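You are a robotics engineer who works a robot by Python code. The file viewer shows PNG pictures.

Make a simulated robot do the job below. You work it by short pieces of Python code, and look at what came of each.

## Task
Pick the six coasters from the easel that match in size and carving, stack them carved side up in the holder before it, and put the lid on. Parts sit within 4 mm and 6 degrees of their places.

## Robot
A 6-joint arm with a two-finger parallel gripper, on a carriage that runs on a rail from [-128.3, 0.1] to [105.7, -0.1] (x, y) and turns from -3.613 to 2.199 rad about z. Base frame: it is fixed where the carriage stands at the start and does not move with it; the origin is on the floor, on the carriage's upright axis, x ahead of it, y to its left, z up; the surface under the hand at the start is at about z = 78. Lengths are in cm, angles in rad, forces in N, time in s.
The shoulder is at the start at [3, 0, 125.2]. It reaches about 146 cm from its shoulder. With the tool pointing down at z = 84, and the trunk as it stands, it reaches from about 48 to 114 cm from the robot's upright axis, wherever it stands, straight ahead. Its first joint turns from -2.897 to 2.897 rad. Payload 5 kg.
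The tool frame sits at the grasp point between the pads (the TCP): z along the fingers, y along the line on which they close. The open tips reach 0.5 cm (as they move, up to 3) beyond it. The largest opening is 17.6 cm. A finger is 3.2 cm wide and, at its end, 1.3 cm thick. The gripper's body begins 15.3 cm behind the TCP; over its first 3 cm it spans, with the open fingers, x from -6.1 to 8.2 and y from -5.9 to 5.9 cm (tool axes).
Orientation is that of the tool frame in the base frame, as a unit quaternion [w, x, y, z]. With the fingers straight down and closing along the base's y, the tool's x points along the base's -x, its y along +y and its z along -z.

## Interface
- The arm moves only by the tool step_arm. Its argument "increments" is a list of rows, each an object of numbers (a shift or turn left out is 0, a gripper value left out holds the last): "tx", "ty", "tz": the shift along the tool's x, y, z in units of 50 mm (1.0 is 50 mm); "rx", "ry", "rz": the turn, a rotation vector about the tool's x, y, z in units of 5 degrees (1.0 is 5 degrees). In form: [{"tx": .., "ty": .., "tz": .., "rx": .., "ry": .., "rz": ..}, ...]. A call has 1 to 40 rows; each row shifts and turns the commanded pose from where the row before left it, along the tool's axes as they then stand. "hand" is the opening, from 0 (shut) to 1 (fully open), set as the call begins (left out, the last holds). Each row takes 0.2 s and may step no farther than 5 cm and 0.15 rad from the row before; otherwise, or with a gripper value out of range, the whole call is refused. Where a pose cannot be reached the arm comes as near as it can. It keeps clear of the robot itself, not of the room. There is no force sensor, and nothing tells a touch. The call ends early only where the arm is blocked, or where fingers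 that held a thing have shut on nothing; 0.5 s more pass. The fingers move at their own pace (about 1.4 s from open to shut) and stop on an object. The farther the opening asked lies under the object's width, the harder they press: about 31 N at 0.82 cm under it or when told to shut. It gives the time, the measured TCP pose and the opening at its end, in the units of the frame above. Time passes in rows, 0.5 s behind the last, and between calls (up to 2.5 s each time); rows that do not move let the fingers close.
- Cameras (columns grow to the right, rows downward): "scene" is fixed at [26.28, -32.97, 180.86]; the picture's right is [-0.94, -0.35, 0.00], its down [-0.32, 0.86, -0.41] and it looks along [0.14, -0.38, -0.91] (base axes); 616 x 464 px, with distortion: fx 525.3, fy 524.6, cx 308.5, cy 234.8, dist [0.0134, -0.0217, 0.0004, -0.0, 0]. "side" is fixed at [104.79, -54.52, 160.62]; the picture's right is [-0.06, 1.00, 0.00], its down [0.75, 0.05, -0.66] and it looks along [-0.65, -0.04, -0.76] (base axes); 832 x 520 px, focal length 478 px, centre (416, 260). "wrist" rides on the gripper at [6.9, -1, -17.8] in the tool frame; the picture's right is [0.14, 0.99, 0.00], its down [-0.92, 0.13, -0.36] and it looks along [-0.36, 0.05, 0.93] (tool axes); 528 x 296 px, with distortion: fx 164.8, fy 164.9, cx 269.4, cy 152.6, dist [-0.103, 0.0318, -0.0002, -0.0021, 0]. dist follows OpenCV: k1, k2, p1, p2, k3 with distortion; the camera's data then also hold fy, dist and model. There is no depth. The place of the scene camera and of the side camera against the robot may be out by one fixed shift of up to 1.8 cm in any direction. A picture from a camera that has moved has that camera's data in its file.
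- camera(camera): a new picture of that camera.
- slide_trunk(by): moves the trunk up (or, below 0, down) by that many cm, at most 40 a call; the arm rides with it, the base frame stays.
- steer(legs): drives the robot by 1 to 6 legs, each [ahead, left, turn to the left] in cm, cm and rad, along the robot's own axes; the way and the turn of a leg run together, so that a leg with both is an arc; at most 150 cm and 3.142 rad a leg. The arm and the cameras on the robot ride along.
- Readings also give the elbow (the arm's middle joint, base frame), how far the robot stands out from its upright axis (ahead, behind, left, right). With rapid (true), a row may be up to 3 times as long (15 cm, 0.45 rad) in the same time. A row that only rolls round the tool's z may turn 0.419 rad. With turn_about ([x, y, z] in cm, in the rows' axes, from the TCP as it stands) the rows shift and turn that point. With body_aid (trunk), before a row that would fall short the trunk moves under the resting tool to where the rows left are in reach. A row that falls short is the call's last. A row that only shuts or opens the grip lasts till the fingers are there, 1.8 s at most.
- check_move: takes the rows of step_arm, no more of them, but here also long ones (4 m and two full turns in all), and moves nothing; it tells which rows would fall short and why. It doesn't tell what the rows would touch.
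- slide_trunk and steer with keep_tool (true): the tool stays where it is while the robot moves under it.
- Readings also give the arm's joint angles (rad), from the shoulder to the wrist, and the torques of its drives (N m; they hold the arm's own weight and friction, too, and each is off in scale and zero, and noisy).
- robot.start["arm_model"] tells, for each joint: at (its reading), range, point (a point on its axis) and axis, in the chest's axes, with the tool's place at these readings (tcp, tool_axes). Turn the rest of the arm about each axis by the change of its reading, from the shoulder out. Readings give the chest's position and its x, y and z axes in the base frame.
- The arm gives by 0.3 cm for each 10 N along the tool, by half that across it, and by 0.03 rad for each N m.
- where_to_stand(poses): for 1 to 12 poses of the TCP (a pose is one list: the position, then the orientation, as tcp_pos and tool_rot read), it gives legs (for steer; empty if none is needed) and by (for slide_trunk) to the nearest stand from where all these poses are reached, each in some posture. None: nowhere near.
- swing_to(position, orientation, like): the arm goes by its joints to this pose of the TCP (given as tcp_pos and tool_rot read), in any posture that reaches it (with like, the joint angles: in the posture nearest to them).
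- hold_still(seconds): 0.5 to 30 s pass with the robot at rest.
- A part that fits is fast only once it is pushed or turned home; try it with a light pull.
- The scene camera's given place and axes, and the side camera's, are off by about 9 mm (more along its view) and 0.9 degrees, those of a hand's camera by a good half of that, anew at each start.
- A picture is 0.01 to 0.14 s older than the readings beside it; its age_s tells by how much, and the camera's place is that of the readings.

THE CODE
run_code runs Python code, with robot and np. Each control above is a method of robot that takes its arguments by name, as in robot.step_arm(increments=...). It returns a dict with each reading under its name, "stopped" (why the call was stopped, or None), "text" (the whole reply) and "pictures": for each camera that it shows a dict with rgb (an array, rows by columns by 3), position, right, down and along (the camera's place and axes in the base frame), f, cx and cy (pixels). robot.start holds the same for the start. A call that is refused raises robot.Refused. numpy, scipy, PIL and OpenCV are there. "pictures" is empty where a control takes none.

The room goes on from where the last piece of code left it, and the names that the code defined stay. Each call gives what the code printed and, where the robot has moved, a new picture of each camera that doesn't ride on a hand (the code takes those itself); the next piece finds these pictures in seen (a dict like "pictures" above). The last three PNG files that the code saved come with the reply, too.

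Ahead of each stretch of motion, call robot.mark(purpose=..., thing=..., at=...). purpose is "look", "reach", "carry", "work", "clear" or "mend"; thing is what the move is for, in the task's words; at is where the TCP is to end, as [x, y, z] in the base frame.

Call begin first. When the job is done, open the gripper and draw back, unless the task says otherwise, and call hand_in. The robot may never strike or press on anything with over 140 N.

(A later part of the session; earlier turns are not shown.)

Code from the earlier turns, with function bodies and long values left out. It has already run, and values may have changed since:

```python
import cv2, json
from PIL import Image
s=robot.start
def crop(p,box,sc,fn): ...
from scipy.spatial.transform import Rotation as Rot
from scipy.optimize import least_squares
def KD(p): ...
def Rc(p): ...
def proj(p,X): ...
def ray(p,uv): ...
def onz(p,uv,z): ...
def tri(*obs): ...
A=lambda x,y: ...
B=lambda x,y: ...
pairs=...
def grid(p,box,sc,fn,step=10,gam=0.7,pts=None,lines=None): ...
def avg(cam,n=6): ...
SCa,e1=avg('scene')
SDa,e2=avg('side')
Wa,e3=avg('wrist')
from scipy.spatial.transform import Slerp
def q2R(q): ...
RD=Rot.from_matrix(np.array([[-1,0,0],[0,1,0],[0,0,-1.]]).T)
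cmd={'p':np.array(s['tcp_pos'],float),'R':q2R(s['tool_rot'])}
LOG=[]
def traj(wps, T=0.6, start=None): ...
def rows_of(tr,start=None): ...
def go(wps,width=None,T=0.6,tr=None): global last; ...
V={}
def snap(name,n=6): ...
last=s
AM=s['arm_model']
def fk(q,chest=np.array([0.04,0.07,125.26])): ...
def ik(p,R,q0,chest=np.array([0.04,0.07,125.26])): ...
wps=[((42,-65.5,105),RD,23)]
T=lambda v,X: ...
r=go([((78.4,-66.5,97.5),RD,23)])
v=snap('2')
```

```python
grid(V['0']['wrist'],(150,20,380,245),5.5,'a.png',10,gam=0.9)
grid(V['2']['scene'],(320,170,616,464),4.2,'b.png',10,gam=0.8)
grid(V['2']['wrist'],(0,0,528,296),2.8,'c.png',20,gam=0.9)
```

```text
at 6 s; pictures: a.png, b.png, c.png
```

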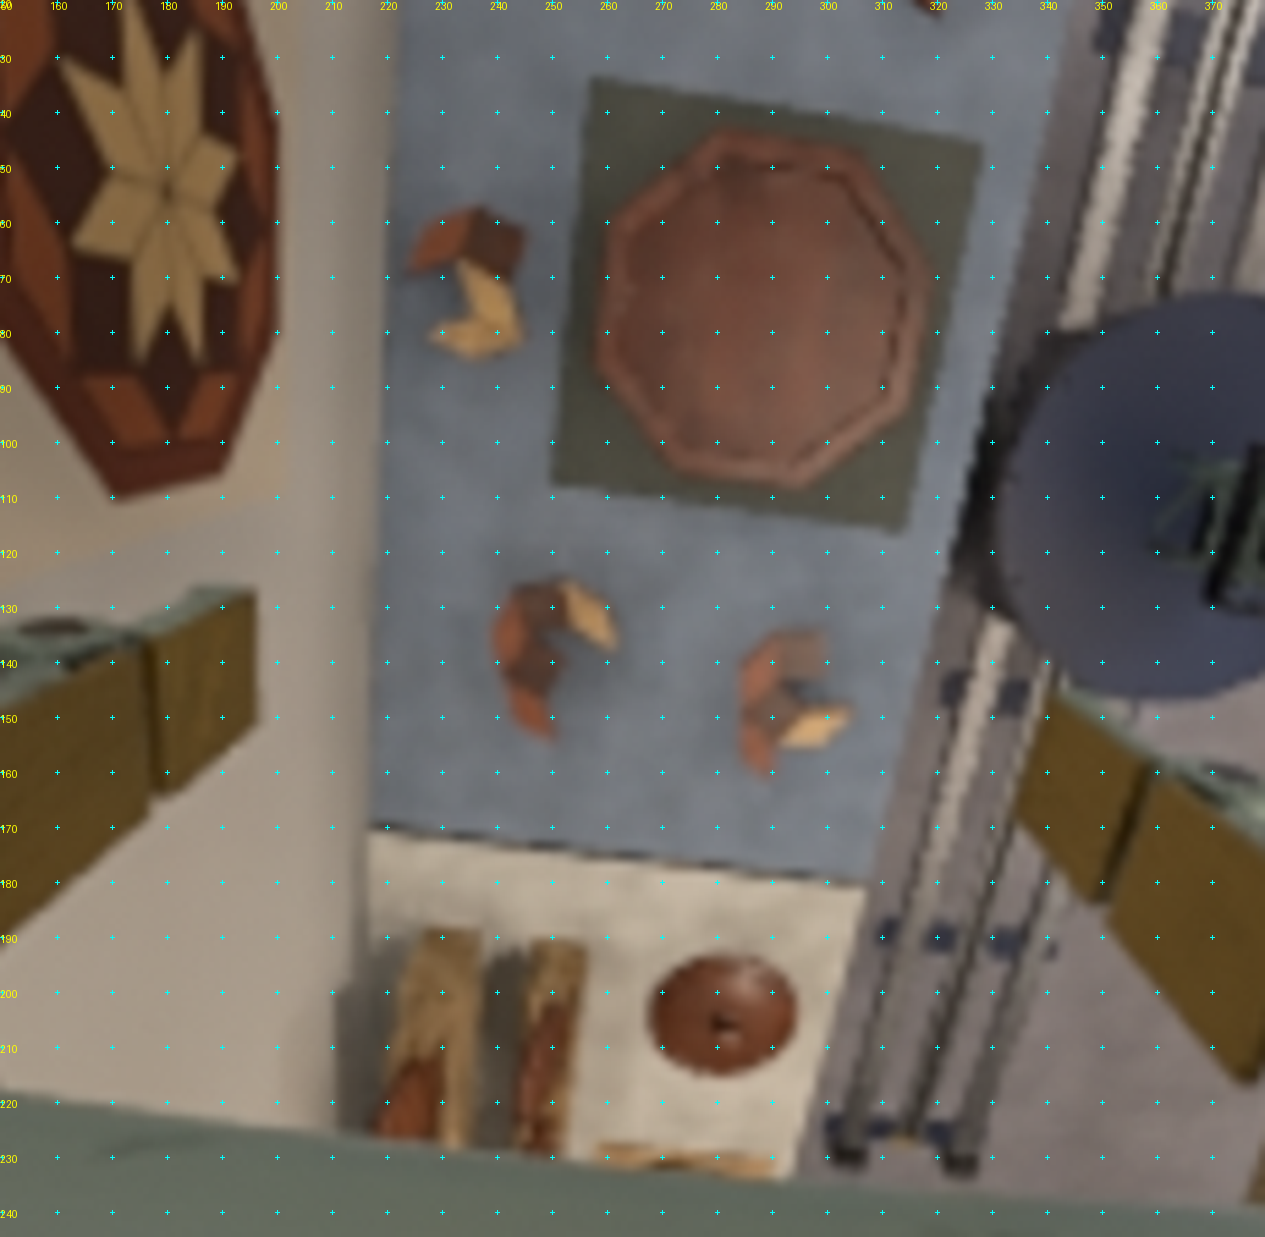

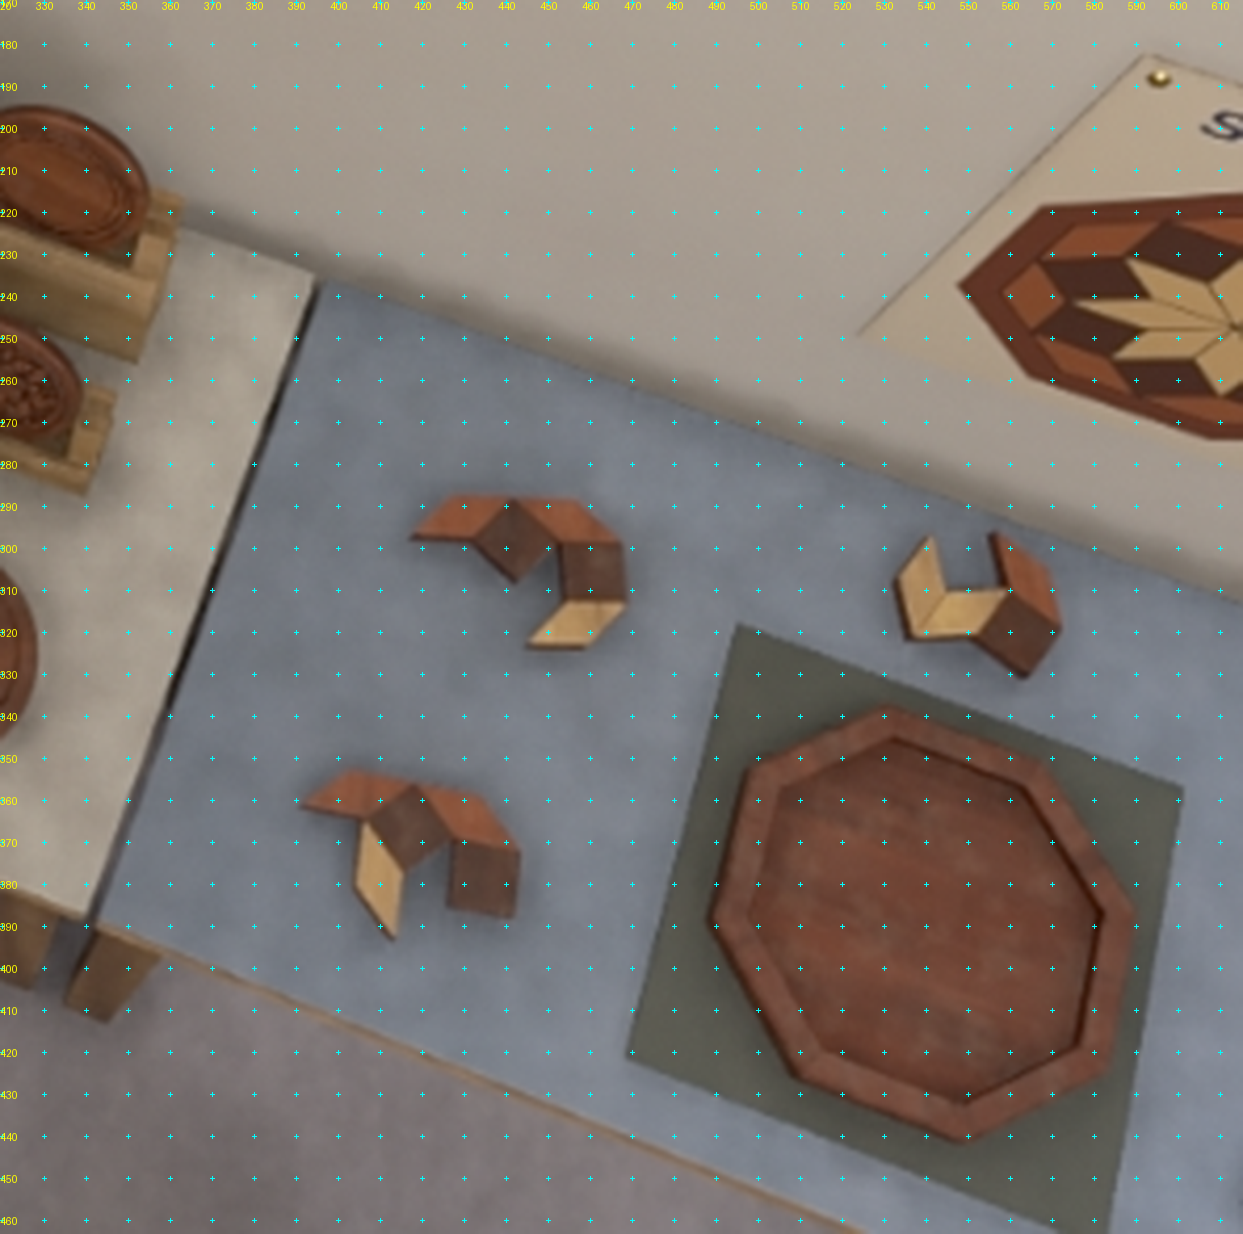

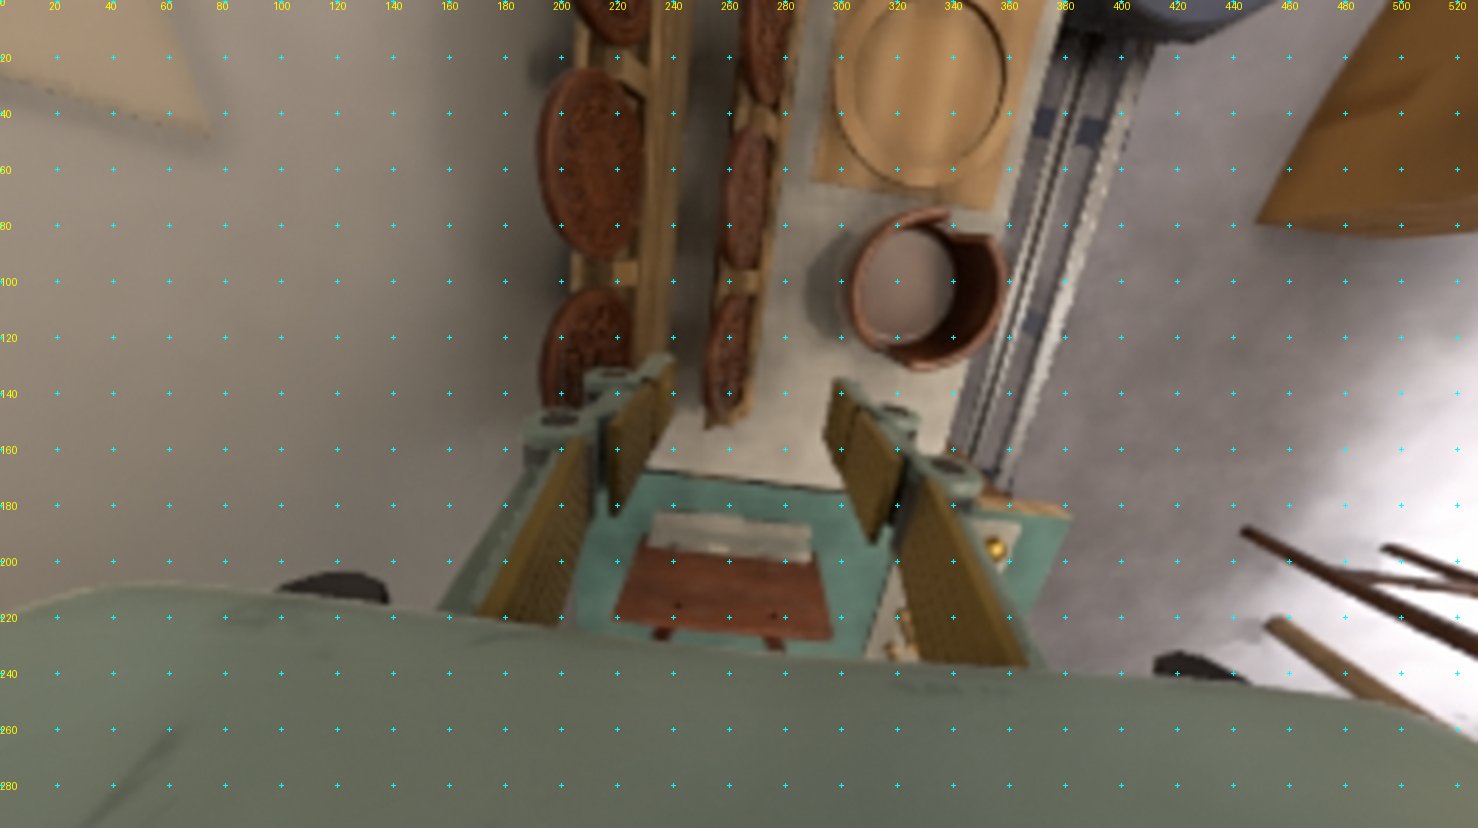

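```python
def fproj(p,X):
    Xc=(np.atleast_2d(X)-p['position'])@p['M'].T
    x=Xc[:,0]/Xc[:,2];y=Xc[:,1]/Xc[:,2]
    if 'dist' in p:
        k1,k2,p1,p2,k3=p['dist'];r2=x*x+y*y;f=1+k1*r2+k2*r2*r2
        x,y=x*f+2*p1*x*y+p2*(r2+2*x*x),y*f+p1*(r2+2*y*y)+2*p2*x*y
    return np.c_[p['f']*x+p['cx'],p.get('fy',p['f'])*y+p['cy']]
for k in V:
    v=V[k];print(v['R'].inv().apply(v['wrist']['position']-v['p']),np.round((Rc(v['wrist'])@v['R'].as_matrix()).ravel()*1000))
HE_p=np.mean([V[k]['R'].inv().apply(V[k]['wrist']['position']-V[k]['p']) for k in V],0)
HE_M=Rot.from_matrix([Rc(V[k]['wrist'])@V[k]['R'].as_matrix() for k in V]).mean().as_matrix()
P={};PR={}
def par(n,v,sig=None):
    P[n]=np.atleast_1d(np.array(v,float))
    if sig is not None: PR[n]=(P[n].copy(),np.broadcast_to(np.array(sig,float),P[n].shape))
def addview(k):
    v=V[k];a,b,_=fk(v['q'])
    Rw=Rot.from_matrix(Rc(v['wrist']).T@HE_M);pw=v['wrist']['position']-Rw.apply(HE_p)
    v['mp']=(a+v['p']+pw)/3;v['mR']=Rot.concatenate([b,v['R'],Rw]).mean()
    print(k,'fk',a,'read',v['p'],'cam',pw,'cmd',v['cp'],'rot',np.degrees((b*v['cR'].inv()).as_rotvec()),np.degrees((v['R']*v['cR'].inv()).as_rotvec()),np.degrees((Rw*v['cR'].inv()).as_rotvec()))
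    par('v'+k,np.zeros(6),[.08]*3+[.12]*3)
for k in V: addview(k)
par('side',np.zeros(6),[1.2]*3+[.7]*3);par('scene',np.zeros(6),[1.2]*3+[.7]*3);par('he',np.zeros(6),[.4]*3+[.45]*3)
def rv(d): return cv2.Rodrigues(np.radians(np.asarray(d,float)))[0]
def tool(k,P=P):
    d=P['v'+k];return V[k]['mp']+d[:3],rv(d[3:])@V[k]['mR'].as_matrix()
def cam(c,k='0',P=P):
    p=dict(V[k][c])
    if c=='wrist':
        t,R=tool(k,P);p['position']=t+R@(HE_p+P['he'][:3]);p['M']=HE_M@rv(P['he'][3:]).T@R.T
    else:
        p['position']=p['position']+P[c][:3];p['M']=Rc(p)@rv(P[c][3:]).T
    p['right'],p['down'],p['along']=p['M'];return p
sd,sc,w0,w1,w2=('side','0'),('scene','0'),('wrist','0'),('wrist','1'),('wrist','2')
OBS={
'sq_a':{sd:(381.3,387.7),sc:(187,241.3),w1:(265,191),w2:(289,64)},
'sq_b':{sd:(388,318),sc:(251,265.7),w1:(271,148)},
'sq_c':{sd:(460,320.5),sc:(221.4,330.3)},
'sq_d':{sd:(460.3,390.7),sc:(153.7,302.7),w2:(353.5,75.2)},
'mat1':{sd:(375.8,162.8),sc:(495,317.6),w0:(249.7,107.2)},
'mat2':{sd:(453.3,164.5),sc:(468.2,421),w0:(313.7,116.5)},
'mat3':{sd:(382.8,118.5),sc:(601.3,356.7),w0:(257,33.4)},
'mat4':{sd:(453.5,120.5),w0:(328.4,45.6)},
'tab_f':{sd:(465.8,229.6),sc:(341,389),w0:(307,180.5),w1:(346,62)},
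'tab_b':{sc:(395.3,236),w0:(216.5,170),w1:(213.8,41.2)},
'tack1':{sd:(207.2,284.5),sc:(178,57.5),w1:(83.5,207.3)},
'tack2':{sd:(255.3,171.2),sc:(302,97.5)},
'sign_bl':{sd:(228.3,334),w1:(149,158.7),w2:(75,49)},
'oct1':{sd:(332,109.7),sc:(547.3,237.3),w0:(189.7,106)},
'oct2':{sc:(567.3,218.5),w0:(170.7,111.3)},
'star':{sd:(329.3,66.5),sc:(613,247.2),w0:(179.8,54.2)},
}
for n,o in OBS.items(): par(n,tri(*[(cam(*c),uv) for c,uv in o.items()])[0])
par('K1',[2.1,1.9,-5],1);par('K2',[2,1.4,-1],1);par('tip',[1.6,0,2.8],[.05,.05,.4]);par('tip0',[0.5],.15)
TOBS=[('K1',-1,-1,('side','1'),(333.3,160)),('K1',-1,1,('side','1'),(404.3,161.8)),('K2',-1,-1,('side','1'),(338,183.8)),('K2',-1,1,('side','1'),(404.3,185.6)),
('tip',-1,-1,('side','1'),(351.3,203.2)),('tip',-1,1,('side','1'),(394.4,204.7)),
('K1',-1,1,('side','2'),(377,402.3)),('K2',-1,1,('side','2'),(380,418.7)),('K2',-1,-1,('side','2'),(293.3,414.3)),('tip',-1,-1,('side','2'),(313.3,426.8)),('tip',-1,1,('side','2'),(368.3,429.7)),
('K1',1,-1,w1,(199,149.6)),('K1',1,1,w1,(338.5,166.5)),('K2',1,-1,w1,(218.7,133.2)),('K2',1,1,w1,(319.3,146.2)),('tip',1,-1,w1,(240.8,126.8)),('tip',1,1,w1,(297.3,134.8)),('tip',-1,1,w1,(293.2,156)),('tip',-1,-1,w1,(239.3,148.5)),
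('tip0',1,-1,w0,(196.2,126.5)),('tip0',-1,-1,w0,(196.5,151.5)),('tip0',-1,1,w0,(333.3,168.5)),('tip0',1,1,w0,(341,145))]
def res_pts(P):
    r=[];C={}
    def gc(c):
        if c not in C: C[c]=cam(*c,P=P)
        return C[c]
    for n,o in OBS.items():
        for c,uv in o.items(): r.append((fproj(gc(c),P[n])[0]-uv)/.5)
    for n,sx,sy,c,uv in TOBS:
        a=P[n] if n!='tip0' else np.r_[P['tip'][:2],P['tip0']]
        t,R=tool(c[1],P);X=t+R@np.array([sx*a[0],sy*(V[c[1]]['w']/2+a[1]),a[2]])
        r.append((fproj(gc(c),X)[0]-uv)/.5)
    zs=np.array([P[n][2] for n in('sq_a','sq_b','sq_c','sq_d')]);r.append((zs-zs.mean())/.03)
    zs=np.array([P[n][2] for n in('mat1','mat2','mat3','mat4')]);r.append((zs-zs.mean())/.03)
    r.append([(P['tab_f'][2]-P['tab_b'][2])/.05])
    return np.concatenate(r)
def solve(fs,names,nfev=30):
    sizes=[len(P[n]) for n in names];ix=np.cumsum([0]+sizes)
    def un(x):
        Q=dict(P)
        for i,n in enumerate(names): Q[n]=x[ix[i]:ix[i+1]]
        return Q
    def f(x):
        Q=un(x);return np.concatenate([g(Q) for g in fs]+[(Q[n]-PR[n][0])/PR[n][1] for n in names if n in PR])
    x0=np.concatenate([P[n] for n in names])
    o=least_squares(lambda d:f(x0+d-1),np.ones(len(x0)),loss='soft_l1',f_scale=1.5,max_nfev=nfev,diff_step=1e-5)
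    P.update(un(x0+o.x-1));sg=np.sqrt(np.diag(np.linalg.pinv(o.jac.T@o.jac)))
    return {n:sg[ix[i]:ix[i+1]] for i,n in enumerate(names)},o
SG,o=solve([res_pts],list(P))
for n in P: print(n,P[n],'+-',SG[n])
print(np.round(res_pts(P)*.5,1))
```

```text
[  6.89  -1.02 -17.61] [ 138.  990.   -1. -923.  128. -362. -359.   51.  932.]
[  7.04  -1.02 -17.74] [ 135.  991.   -1. -924.  125. -361. -358.   50.  933.]
[  6.98  -0.84 -17.69] [ 137.  991.    1. -922.  128. -366. -362.   50.  931.]
0 fk [  1.98 -65.37 112.67] read [  1.93 -65.46 112.74] cam [  1.99 -65.51 112.66] cmd [  1.93 -65.46 112.74] rot [ 0.03 -0.   -0.11] [0. 0. 0.] [0.02 0.06 0.06]
1 fk [ 42.03 -65.65 105.01] read [ 42.   -65.77 105.02] cam [ 41.9  -65.83 105.07] cmd [ 42.  -65.5 105. ] rot [ 0.11  0.43 -0.04] [0.   0.34 0.  ] [ 0.03  0.46 -0.09]
2 fk [ 78.7  -66.53  97.42] read [ 78.63 -66.67  97.37] cam [ 78.67 -66.56  97.4 ] cmd [ 78.4 -66.5  97.5] rot [ 0.21  0.46 -0.19] [ 0.11  0.69 -0.11] [ 0.07  0.51 -0.08]
v0 [-0.01 -0.03 -0.02 -0.01  0.01  0.02] +- [0.08 0.08 0.08 0.11 0.11 0.11]
v1 [ 0.01  0.09  0.11 -0.08 -0.02  0.36] +- [0.07 0.08 0.1  0.12 0.11 0.24]
v2 [ 0.01 -0.05 -0.06  0.06 -0.01 -0.54] +- [0.08 0.08 0.09 0.12 0.11 0.28]
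side [-0.32  0.24 -1.15 -0.61 -0.79 -0.41] +- [0.2  0.25 0.32 0.19 0.17 0.12]
scene [-0.37 -1.21 -0.34  0.99  0.09  1.04] +- [0.55 0.61 0.29 0.36 0.27 0.16]
he [-0.32  0.09 -0.67 -0.33  0.24  0.13] +- [0.1  0.07 0.17 0.18 0.24 0.13]
sq_a [ 66.06 -63.61  77.49] +- [0.14 0.12 0.24]
sq_b [ 51.04 -63.68  77.5 ] +- [0.15 0.13 0.24]
sq_c [ 50.93 -49.13  77.5 ] +- [0.16 0.13 0.24]
sq_d [ 66.08 -49.15  77.5 ] +- [0.15 0.13 0.24]
mat1 [  1.33 -71.52  77.53] +- [0.19 0.17 0.3 ]
mat2 [  1.28 -50.62  77.53] +- [0.19 0.16 0.3 ]
mat3 [-19.56 -71.56  77.53] +- [0.24 0.19 0.3 ]
mat4 [-19.62 -50.6   77.53] +- [0.26 0.2  0.3 ]
tab_f [ 25.04 -47.44  77.11] +- [0.18 0.14 0.26]
tab_b [ 25.26 -81.44  77.1 ] +- [0.17 0.2  0.27]
tack1 [ 61.52 -96.13 100.77] +- [2.31 4.01 3.26]
tack2 [ 46.83 -83.12 111.47] +- [0.18 0.15 0.24]
sign_bl [ 58.5  -98.7   80.84] +- [0.26 0.37 0.46]
oct1 [  0.58 -83.14  93.79] +- [0.25 0.38 0.79]
oct2 [  0.67 -82.25 103.45] +- [0.13 0.23 0.38]
star [ -8.74 -82.49  99.34] +- [0.16 0.2  0.33]
K1 [ 1.57  1.93 -6.31] +- [0.07 0.05 0.18]
K2 [ 1.63  1.83 -1.3 ] +- [0.07 0.05 0.21]
tip [1.59 0.01 3.04] +- [0.02 0.03 0.17]
tip0 [0.54] +- [0.14]
[  0.1  -0.7  -0.9   0.1  -0.8  -0.5  -0.1   0.2   0.4   0.1  -0.1  -0.1  -0.4  -0.4  -0.1  -0.1  -0.1   0.    0.1  -0.1  -0.2   0.2  -0.4  -0.1   0.2   0.1
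   0.1   0.   -0.3   0.2  -0.1   0.1  -0.    0.1  -0.1  -0.1   0.5   0.3   0.3  -0.1  -0.2   0.1  -0.1  -0.4   0.1   0.2   0.4   0.1   0.1  -0.3   0.1  -0.3
  -0.    0.1   0.1  -0.9   0.2   0.    0.7  -0.1 -41.2  -0.4  79.3   0.6  10.3  10.3   0.    0.    0.   -0.  -26.5   0.3  -0.2   1.2  17.4 -65.4  -7.3  -2.4
  -2.9   0.1   0.6  -1.1  -0.1   0.3  -0.3   0.    1.    0.5   0.4  -0.3  -0.1   0.2  -0.2   0.3  -0.3   0.   -0.    0.6  -0.    0.3   0.4   0.2   0.3  -0.3
  -0.1   0.3  -0.9  -0.    1.3  -0.5   0.9  -0.2   0.1   0.1  -0.1   0.1   0.    0.2  -0.6  -0.    0.8   0.1   0.4   0.1   0.2  -0.5  -0.    0.1   0.2   0.9
  -0.7  -0.3  -0.5  -0.2   0.2  -0.4  -0.6   0.1  -0.    0.   -0.    0.   -0.    0.    0.   -0.1   0. ]
at 6 s; pictures: none, as the robot has not moved
```

```python
OBS['tack2'][w1]=OBS['tack1'].pop(w1);OBS['sign_br']={w1:OBS['sign_bl'].pop(w1),sc:(306.5,133.5)}
for n in('tack1','tack2','sign_bl','sign_br'): par(n,tri(*[(cam(*c),uv) for c,uv in OBS[n].items()])[0])
SG,o=solve([res_pts],list(P))
for n in P: print(n,P[n],'+-',SG[n])
print(np.round(res_pts(P)*.5,1))
for k,(a,b) in pairs.items():
    X,e=tri((cam(*sc),a),(cam(*sd),b)); print(k,X,np.round(e,2))
```

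```text
v0 [ 0.01 -0.03  0.01 -0.01  0.02  0.04] +- [0.08 0.08 0.08 0.11 0.11 0.11]
v1 [-0.03  0.03 -0.06 -0.    0.01 -0.04] +- [0.07 0.06 0.08 0.11 0.11 0.11]
v2 [ 0.02 -0.    0.05  0.03 -0.01 -0.06] +- [0.08 0.07 0.09 0.11 0.11 0.12]
side [-0.22  0.09 -1.96 -0.49 -0.45 -0.35] +- [0.19 0.23 0.28 0.18 0.15 0.11]
scene [ 0.68  0.51 -0.65 -0.01  0.46  0.96] +- [0.44 0.49 0.27 0.29 0.23 0.14]
he [-0.04  0.1  -0.73 -0.27 -0.38  0.19] +- [0.08 0.07 0.16 0.17 0.21 0.12]
sq_a [ 66.19 -63.64  77.87] +- [0.12 0.12 0.22]
sq_b [ 51.25 -63.68  77.87] +- [0.13 0.12 0.22]
sq_c [ 51.14 -49.18  77.87] +- [0.14 0.12 0.22]
sq_d [ 66.15 -49.24  77.87] +- [0.12 0.12 0.22]
mat1 [  1.65 -71.56  77.92] +- [0.17 0.16 0.29]
mat2 [  1.67 -50.67  77.92] +- [0.17 0.15 0.29]
mat3 [-19.25 -71.62  77.92] +- [0.23 0.18 0.29]
mat4 [-19.21 -50.75  77.92] +- [0.24 0.19 0.29]
tab_f [ 25.43 -47.53  77.54] +- [0.15 0.14 0.26]
tab_b [ 25.51 -81.39  77.54] +- [0.15 0.17 0.26]
tack1 [ 69.69 -82.73 111.7 ] +- [0.12 0.13 0.22]
tack2 [ 47.53 -82.78 111.67] +- [0.1  0.1  0.19]
sign_bl [ 70.67 -82.89 101.63] +- [0.11 0.15 0.24]
oct1 [  0.77 -83.23  93.94] +- [0.21 0.39 0.83]
oct2 [  0.8  -82.58 103.05] +- [0.12 0.21 0.35]
star [ -8.65 -82.62  99.28] +- [0.16 0.18 0.31]
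K1 [ 1.69  1.96 -6.31] +- [0.07 0.05 0.19]
K2 [ 1.67  1.84 -1.22] +- [0.06 0.04 0.2 ]
tip [1.6  0.04 3.12] +- [0.02 0.03 0.17]
tip0 [0.52] +- [0.14]
sign_br [ 46.65 -82.82 102.04] +- [0.24 0.38 0.55]
[-0.6 -0.5 -0.6  0.1 -0.1 -0.3  0.4  0.2 -0.   0.2  0.2  0.1  0.   0.1  0.1  0.1  0.1 -0.  -0.   0.   0.2  0.   0.1  0.2 -0.1 -0.1  0.1  0.3 -0.3  0.3  0.1
  0.3  0.3 -0.   0.1  0.3  0.3  0.2 -0.2  0.  -0.4 -0.3 -0.2 -0.1  0.2  0.1  0.5  0.3  0.3 -0.7  0.  -0.1  0.4 -0.   0.2 -0.   0.5 -0.  -0.2  0.2  0.2  0.1
  0.1 -0.2  0.1 -0.  -0.5 -0.1 -0.1 -0.2  0.2  0.4 -0.1 -0.1 -7.8 -2.9 -2.5  0.2  0.4 -0.8 -0.   0.2 -0.2  0.   0.7  0.6  0.6 -0.  -0.3  0.4 -0.1 -0.  -0.
  0.1 -0.7 -0.4 -0.1 -0.2 -0.3  0.2  0.1  0.3  0.1 -0.1  0.4 -0.3  0.3  0.1 -0.7 -0.2  0.2 -0.2 -0.1  0.1  0.2  0.1  0.3 -0.1 -0.2 -0.1 -0.1  0.1  0.3 -0.
  0.6  0.1  0.2 -0.5 -0.  -0.1  0.4  0.8 -0.4  0.2 -0.1  0.1 -0.  -0.3 -0.7  0.3 -0.1  0.   0.   0.  -0.   0.   0.  -0.  -0. ]
sq_a [ 66.22 -63.57  77.83] [0.01 0.01]
sq_b [ 51.24 -63.53  77.9 ] [0.05 0.05]
sq_c [ 51.21 -49.2   77.92] [0. 0.]
sq_d [ 66.16 -49.25  77.92] [0.05 0.05]
knob [ 36.92 -55.83  81.18] [0.03 0.03]
tab_fr [ 25.58 -47.68  77.44] [0.08 0.08]
h1 [ 76.74 -58.24  84.79] [0.18 0.18]
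h2 [ 77.9  -55.26  84.89] [0.04 0.04]
h3 [ 67.66 -55.09  84.69] [0.02 0.02]
h4 [ 68.8  -52.02  84.48] [0.01 0.01]
U1 [ 79.15 -75.6   90.09] [0.05 0.05]
U2 [ 68.92 -75.6   90.12] [0.02 0.02]
U3 [ 58.69 -75.58  90.25] [0.02 0.02]
U4 [ 48.46 -75.49  90.37] [0. 0.]
U5 [ 38.29 -75.51  90.18] [0.02 0.02]
L1 [ 79.17 -68.09  83.6 ] [0.06 0.06]
L2 [ 69.   -68.04  83.62] [0.01 0.01]
L3 [ 58.73 -68.02  83.67] [0.02 0.02]
L4 [ 48.52 -67.77  82.75] [0.02 0.02]
L5 [ 38.27 -68.05  83.68] [0.01 0.01]
eL_r [ 32.51 -66.39  77.49] [0.13 0.13]
eL_l [ 84.85 -65.95  78.05] [0.02 0.02]
eU_l [ 84.93 -73.32  78.24] [0.05 0.05]
at 6 s; pictures: none, as the robot has not moved
```

```python
from scipy.ndimage import map_coordinates,gaussian_filter1d
OBS.pop('oct1');P.pop('oct1')
def disc_pts(c,R3,rad,t,rho,g):
    # g: (angle, side +-1, beta) ; R3 columns: e1,e2,normal
    a,sg,b=g.T;rr=rad-rho+rho*np.cos(b);h=sg*(t/2-rho+rho*np.sin(b))
    return c+np.c_[rr*np.cos(a),rr*np.sin(a),h]@R3.T
GD=np.array([(a,sg,b) for a in np.linspace(0,2*np.pi,240,endpoint=False) for sg in(-1,1) for b in np.linspace(0,np.pi/2,7)])
def coR(P):
    l=np.radians(P['lean'][0]);return rv([0,0,P['lean'][1]])@np.array([[-1,0,0],[0,-np.sin(l),np.cos(l)],[0,np.cos(l),np.sin(l)]]).T
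names=['U1','U2','U3','U4','U5','L1','L2','L3','L4','L5']
for n in names:
    X=tri((cam(*sc),pairs[n][0]),(cam(*sd),pairs[n][1]))[0];par(n,np.r_[X+[0,-.3,-.2],4.45 if n!='L4' else 3.6])
par('lean',[22,0]);par('thick',[.85,.22],[.2,.05])
def coF(n): return lambda P,g:disc_pts(P[n][:3],coR(P),P[n][3],P['thick'][0],P['thick'][1],g)
def sil(F,G,c,spacing=3):
    uv=fproj(cam(*c),F(P,G));h=cv2.convexHull(uv.astype(np.float32),returnPoints=False).ravel();q=uv[h]
    tn=np.roll(q,-1,0)-np.roll(q,1,0);nn=np.c_[tn[:,1],-tn[:,0]];nn/=np.linalg.norm(nn,axis=1,keepdims=True)+1e-9
    if ((q-q.mean(0))*nn).sum()<0: nn=-nn
    L=np.r_[0,np.cumsum(np.linalg.norm(np.diff(q,axis=0),axis=1))];i=np.unique(np.searchsorted(L,np.arange(0,L[-1],spacing)))
    return G[h[i]],q[i],nn[i]
def prof(img,q,nn,ts):
    X=q[:,None,:]+nn[:,None,:]*ts[None,:,None]
    return np.stack([map_coordinates(img[...,k],[X[...,1],X[...,0]],order=1,mode='nearest') for k in range(3)],-1)
def red_edges(c,q,nn,rng=2.5):
    img=V[c[1]][c[0]]['rgb'];ts=np.arange(-rng-2,rng+2.01,.1);p=prof(img,q,nn,ts)
    ratio=(p[...,0]-p[...,1])/(p[...,0]+p[...,1]+4)
    g=-gaussian_filter1d(ratio,6,axis=1,order=1);i0=g[:,20:-20].argmax(1)+20
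    out=[];ok=[]
    for j,i in enumerate(i0):
        a=p[j,i-16];b=p[j,min(i+20,len(ts)-1)];w=(p[j,i-16:i+21]-a)@(b-a)/max((b-a)@(b-a),1e-6)
        t=ts[i-16]+.1*(np.sum(1-np.clip(w,0,1))-.5);out.append(t)
        ok.append(ratio[j,i-16]>.19 and ratio[j,i-16]-ratio[j,min(i+20,len(ts)-1)]>.07 and np.linalg.norm(b-a)>22 and 3<q[j,0]<img.shape[1]-4 and 3<q[j,1]<img.shape[0]-4)
    return q+nn*np.array(out)[:,None],np.array(ok)
def fingermask(c,q):
    if c[0]!='wrist': return np.ones(len(q),bool)
    if c[1]=='0': return q[:,1]<222
    return ~(((q[:,1]>122)&(q[:,0]<243))|((q[:,1]>131)&(q[:,0]>290)&(q[:,1]<195))|(q[:,1]>222))
par('lid',[36.95,-55.85,78.8,5.4]);par('lidt',[.5,.2],[.15,.05])
lidF=lambda P,g:disc_pts(P['lid'][:3],np.eye(3),P['lid'][3],P['lidt'][0],P['lidt'][1],g)
SIL=[(n,coF(n),GD,c) for n in names for c in(sd,sc)]+[(n,coF(n),GD,w1) for n in('U5','L5','L4','L3')]+[(n,coF(n),GD,w2) for n in('U1','U2','L1','L2','L3')]+[('lid',lidF,GD,c) for c in(sd,sc,w0,w1)]
EDG=[]
def find_edges(rng=2.5):
    EDG.clear()
    for n,F,G,c in SIL:
        g,q,nn=sil(F,G,c);e,ok=red_edges(c,q,nn,rng);ok&=fingermask(c,q)
        if ok.any(): EDG.append((n,F,c,g[ok],e[ok],nn[ok]))
def res_edg(P):
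    C={c:cam(*c,P=P) for c in set(e[2] for e in EDG)}
    return np.concatenate([((fproj(C[c],F(P,g))-e)*nn).sum(1)/.5 for n,F,c,g,e,nn in EDG])
for it in range(3):
    find_edges(3);SG,o=solve([res_edg],names+['lean','thick','lid','lidt'],10)
for it in range(2):
    find_edges(1.5);SG,o=solve([res_pts,res_edg],list(P),10)
for n in P: print(n,P[n],'+-',SG[n])
print(np.std(res_edg(P))*.5)
def show(c,box,sc_,fn,extra=[],**kw):
    return grid(V[c[1]][c[0]],box,sc_,fn,0,pts=np.concatenate([e[4] for e in EDG if e[2]==c]+[np.zeros((1,2))]),lines=[sil(F,G,c,1)[1] for n,F,G,cc in SIL if cc==c]+extra,**kw)
show(sd,(255,195,465,490),4.5,'a.png');show(sc,(105,118,370,360),5,'b.png');show(w2,(180,0,370,160),6,'c.png')
```

```text
v0 [ 0.01 -0.04 -0.02 -0.02  0.09  0.01] +- [0.08 0.08 0.08 0.11 0.12 0.09]
v1 [-0.03  0.06 -0.01  0.06 -0.04 -0.  ] +- [0.07 0.06 0.06 0.1  0.1  0.09]
v2 [ 0.01 -0.01  0.03 -0.02 -0.08 -0.07] +- [0.08 0.07 0.08 0.1  0.12 0.1 ]
side [-0.4   0.09 -1.57 -0.44 -0.72 -0.35] +- [0.18 0.21 0.24 0.17 0.13 0.1 ]
scene [ 1.11 -0.42 -0.48  0.56  0.64  0.84] +- [0.31 0.39 0.25 0.24 0.15 0.11]
he [-0.03  0.12 -0.72 -0.23 -0.41  0.23] +- [0.06 0.06 0.16 0.16 0.14 0.1 ]
sq_a [ 66.23 -63.61  77.76] +- [0.11 0.12 0.2 ]
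sq_b [ 51.3  -63.63  77.77] +- [0.11 0.11 0.2 ]
sq_c [ 51.2  -49.12  77.77] +- [0.12 0.12 0.2 ]
sq_d [ 66.21 -49.21  77.77] +- [0.11 0.12 0.2 ]
mat1 [  1.62 -71.54  77.57] +- [0.15 0.15 0.27]
mat2 [  1.64 -50.61  77.58] +- [0.15 0.14 0.27]
mat3 [-19.36 -71.59  77.57] +- [0.19 0.17 0.27]
mat4 [-19.29 -50.68  77.57] +- [0.2  0.19 0.27]
tab_f [ 25.48 -47.46  77.38] +- [0.13 0.14 0.24]
tab_b [ 25.52 -81.33  77.38] +- [0.13 0.17 0.24]
tack1 [ 69.55 -82.83 111.65] +- [0.1  0.12 0.2 ]
tack2 [ 47.53 -82.75 111.72] +- [0.09 0.1  0.18]
sign_bl [ 70.65 -82.96 101.54] +- [0.09 0.14 0.22]
oct2 [  0.84 -82.78 102.7 ] +- [0.11 0.2  0.34]
star [ -8.68 -82.71  99.05] +- [0.16 0.17 0.3 ]
K1 [ 1.68  1.96 -6.3 ] +- [0.06 0.04 0.18]
K2 [ 1.66  1.85 -1.2 ] +- [0.06 0.04 0.19]
tip [1.6  0.04 3.14] +- [0.02 0.03 0.17]
tip0 [0.52] +- [0.14]
sign_br [ 46.56 -82.63 102.29] +- [0.21 0.32 0.47]
U1 [ 79.13 -75.71  89.94   4.36] +- [0.09 0.09 0.2  0.03]
U2 [ 68.88 -75.64  90.06   4.33] +- [0.08 0.08 0.19 0.02]
U3 [ 58.67 -75.61  90.11   4.35] +- [0.08 0.08 0.18 0.03]
U4 [ 48.44 -75.47  90.37   4.4 ] +- [0.08 0.08 0.19 0.03]
U5 [ 38.32 -75.53  90.27   4.33] +- [0.08 0.08 0.19 0.03]
L1 [ 79.12 -68.15  83.38   4.37] +- [0.09 0.09 0.2  0.03]
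L2 [ 68.89 -68.07  83.44   4.42] +- [0.08 0.08 0.19 0.03]
L3 [ 58.72 -68.12  83.36   4.35] +- [0.08 0.08 0.19 0.03]
L4 [ 48.49 -67.82  82.86   3.47] +- [0.08 0.08 0.19 0.03]
L5 [ 38.34 -68.01  83.56   4.39] +- [0.09 0.09 0.2  0.03]
lean [11.12 -0.03] +- [0.38 0.2 ]
thick [1.6  0.45] +- [0.07 0.07]
lid [ 37.06 -55.77  78.3    5.47] +- [0.09 0.1  0.19 0.02]
lidt [0.6  0.19] +- [0.11 0.05]
0.7770090930614466
at 6 s; pictures: a.png, b.png, c.png
```

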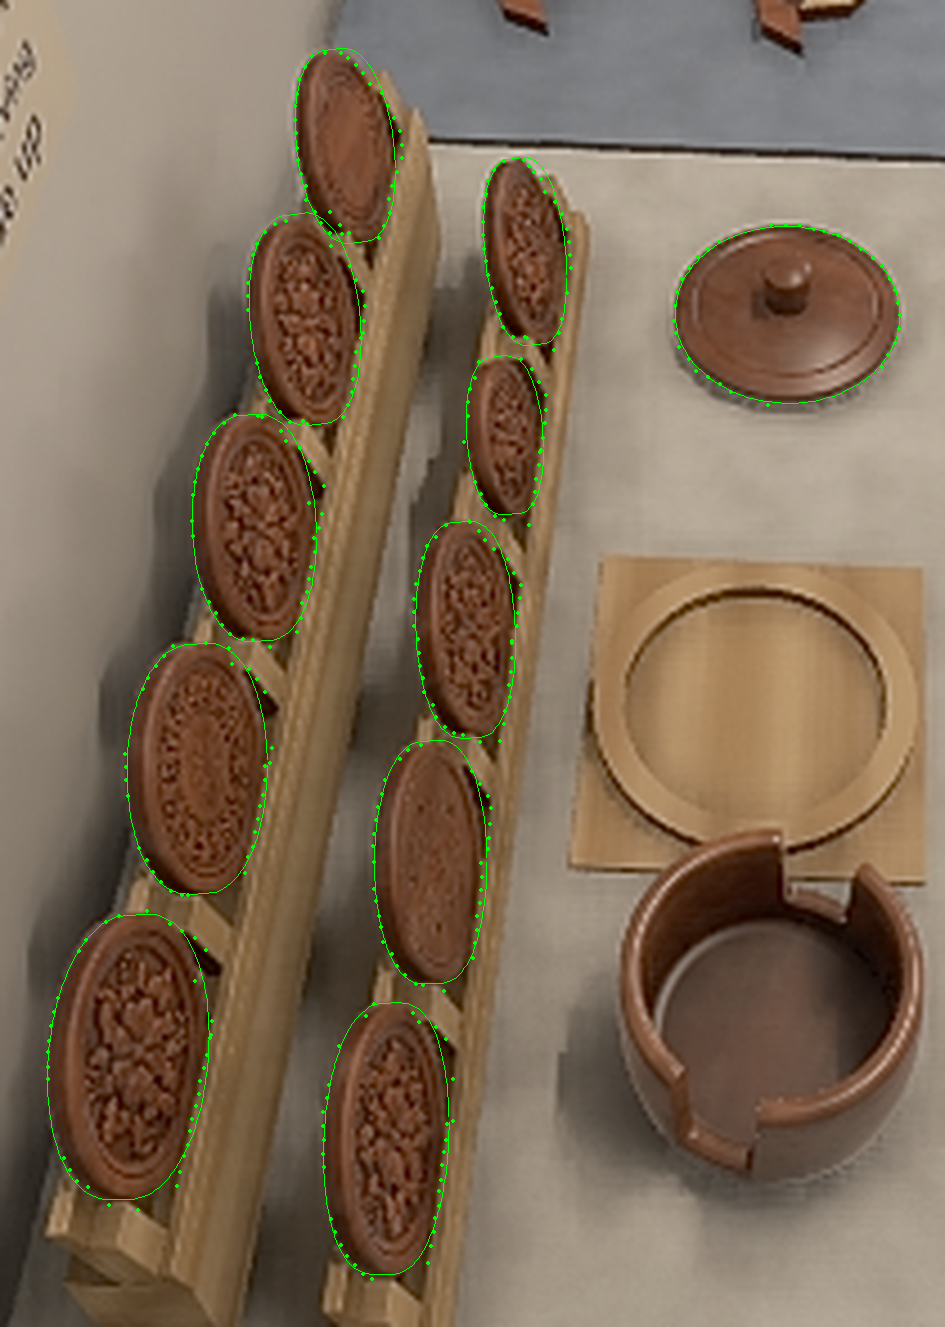

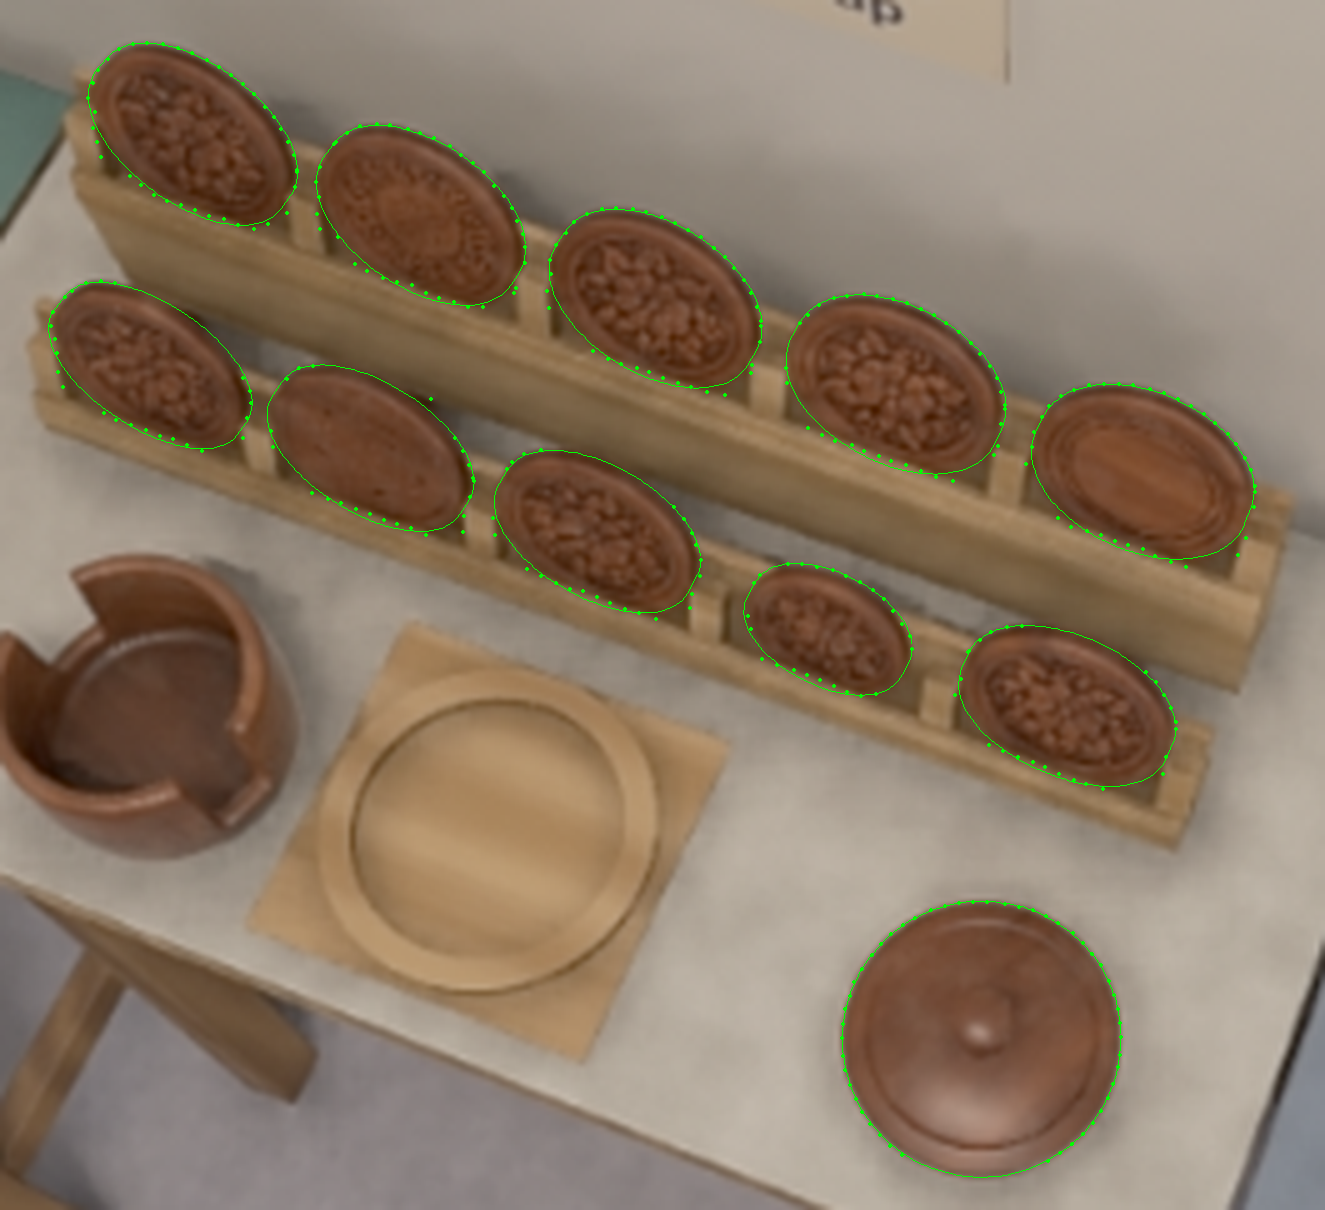

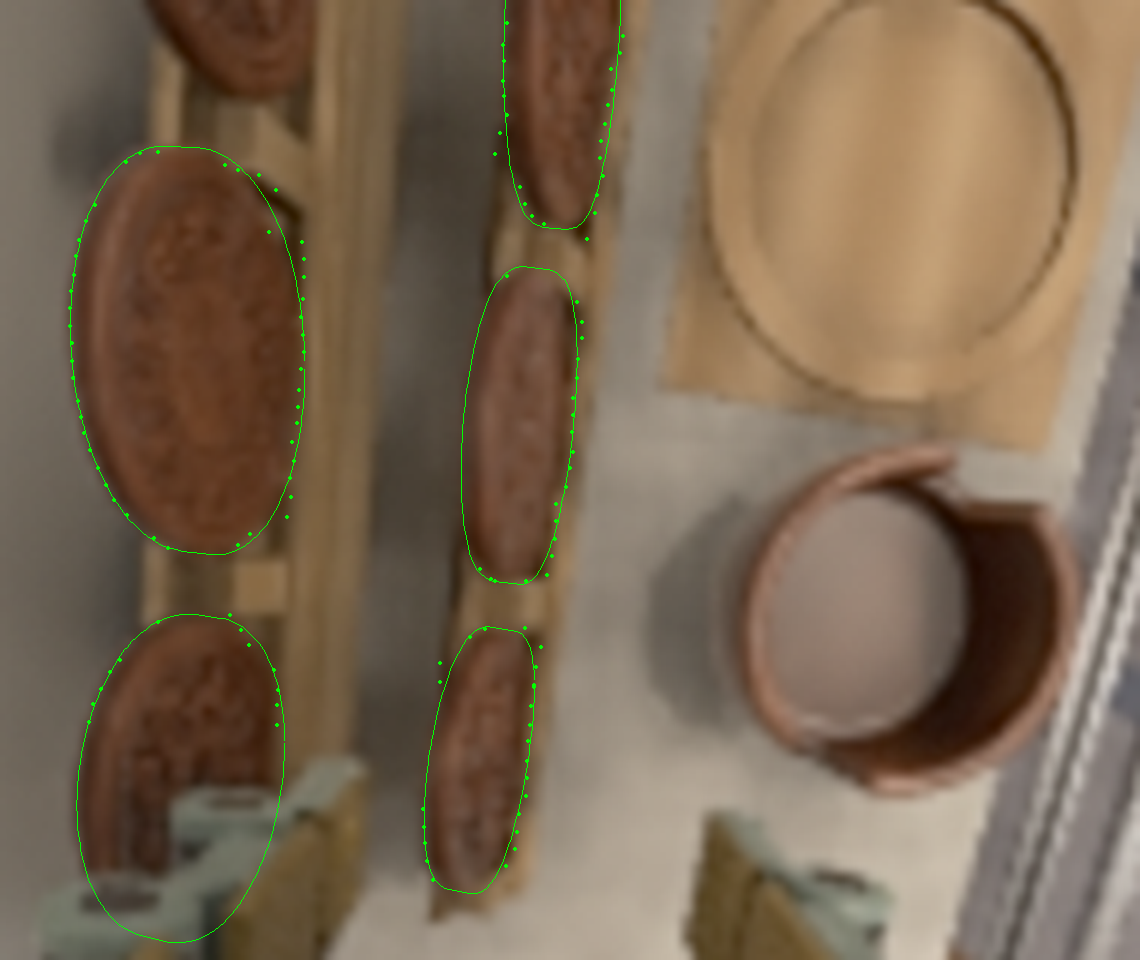

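```python
def red_edges(c,q,nn,rng=2.5):
    img=V[c[1]][c[0]]['rgb'];ts=np.arange(-rng-2.2,rng+2.21,.1);p=prof(img,q,nn,ts)
    m=(p[...,0]-1.9*p[...,1]+.9*p[...,2]);hue=m/(p[...,0]+8)
    g=-gaussian_filter1d(m,6,axis=1,order=1);i0=g[:,22:-22].argmax(1)+22
    out=[];ok=[]
    for j,i in enumerate(i0):
        a=p[j,i-14];b=p[j,i+20];w=(p[j,i-14:i+21]-a)@(b-a)/max((b-a)@(b-a),1e-6)
        out.append(ts[i-14]+.1*(np.sum(1-np.clip(w,0,1))-.5))
        ok.append(hue[j,i-14]>.12 and hue[j,i+20]<.06 and np.linalg.norm(b-a)>25 and w.min()>-.2 and 3<q[j,0]<img.shape[1]-4 and 3<q[j,1]<img.shape[0]-4)
    return q+nn*np.array(out)[:,None],np.array(ok)
par('lean',[17,0]);par('thick',[.85,.25],[.03,.02])
for it in range(3):
    find_edges(2.5);SG,o=solve([res_edg],names+['lean','lid','lidt'],10)
PR['thick']=(np.array([.85,.25]),np.array([.15,.03]))
for it in range(2):
    find_edges(1.2);SG,o=solve([res_pts,res_edg],list(P),10)
for n in ['side','scene','he','tip','sq_a','sq_c','tab_f']+names+['lean','thick','lid','lidt']: print(n,P[n],'+-',SG[n])
print(np.std(res_edg(P))*.5)
show(sd,(255,195,465,490),4.5,'a.png');show(w2,(180,0,370,160),6,'c.png')
def rect(c,cen,R3,half=4.8,N=240):
    u,v_=np.meshgrid(np.linspace(-half,half,N),np.linspace(half,-half,N))
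    uv=fproj(cam(*c),cen+np.c_[u.ravel(),v_.ravel(),0*u.ravel()]@R3.T).reshape(N,N,2).astype(np.float32)
    return cv2.remap(V[c[1]][c[0]]['rgb'].astype(np.float32),uv[...,0],uv[...,1],cv2.INTER_CUBIC).clip(0,255)
R3=coR(P);RE={(n,c):rect(c,P[n][:3]+R3[:,2]*.3,R3) for n in names for c in(sc,sd)}
im=np.vstack([np.hstack([RE[n,c] for n in row]) for row in(names[:5],names[5:]) for c in(sc,sd)])
Image.fromarray((255*(im/200).clip(0,1)**.7).astype(np.uint8)).save('b.png')
```

```text
side [-0.31  0.09 -1.54 -0.4  -0.67 -0.31] +- [0.18 0.21 0.25 0.17 0.13 0.1 ]
scene [ 1.   -0.57 -0.4   0.62  0.65  0.92] +- [0.32 0.38 0.25 0.23 0.16 0.11]
he [-0.07  0.14 -0.75 -0.15 -0.29  0.25] +- [0.06 0.06 0.16 0.16 0.14 0.1 ]
tip [1.6  0.04 3.16] +- [0.02 0.03 0.17]
sq_a [ 66.18 -63.64  77.67] +- [0.11 0.12 0.2 ]
sq_c [ 51.12 -49.12  77.68] +- [0.12 0.12 0.2 ]
tab_f [ 25.37 -47.48  77.4 ] +- [0.13 0.13 0.24]
U1 [ 79.08 -75.77  89.79   4.38] +- [0.09 0.09 0.2  0.03]
U2 [ 68.85 -75.74  89.9    4.37] +- [0.08 0.08 0.19 0.02]
U3 [ 58.64 -75.7   90.     4.36] +- [0.08 0.08 0.19 0.03]
U4 [ 48.44 -75.63  90.16   4.36] +- [0.09 0.08 0.19 0.04]
U5 [ 38.27 -75.66  90.04   4.37] +- [0.09 0.08 0.19 0.03]
L1 [ 79.12 -68.22  83.16   4.41] +- [0.1  0.09 0.21 0.03]
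L2 [ 68.86 -68.16  83.33   4.4 ] +- [0.09 0.08 0.2  0.03]
L3 [ 58.69 -68.18  83.3    4.33] +- [0.09 0.08 0.19 0.03]
L4 [ 48.47 -67.94  82.56   3.48] +- [0.09 0.08 0.19 0.04]
L5 [ 38.26 -68.08  83.48   4.41] +- [0.09 0.08 0.2  0.03]
lean [13.17  0.29] +- [0.36 0.22]
thick [1.12 0.26] +- [0.05 0.03]
lid [ 36.94 -55.78  78.48   5.51] +- [0.1  0.1  0.19 0.02]
lidt [0.23 0.22] +- [0.13 0.05]
0.4298343856481353
at 6 s; pictures: a.png, c.png, b.png
```

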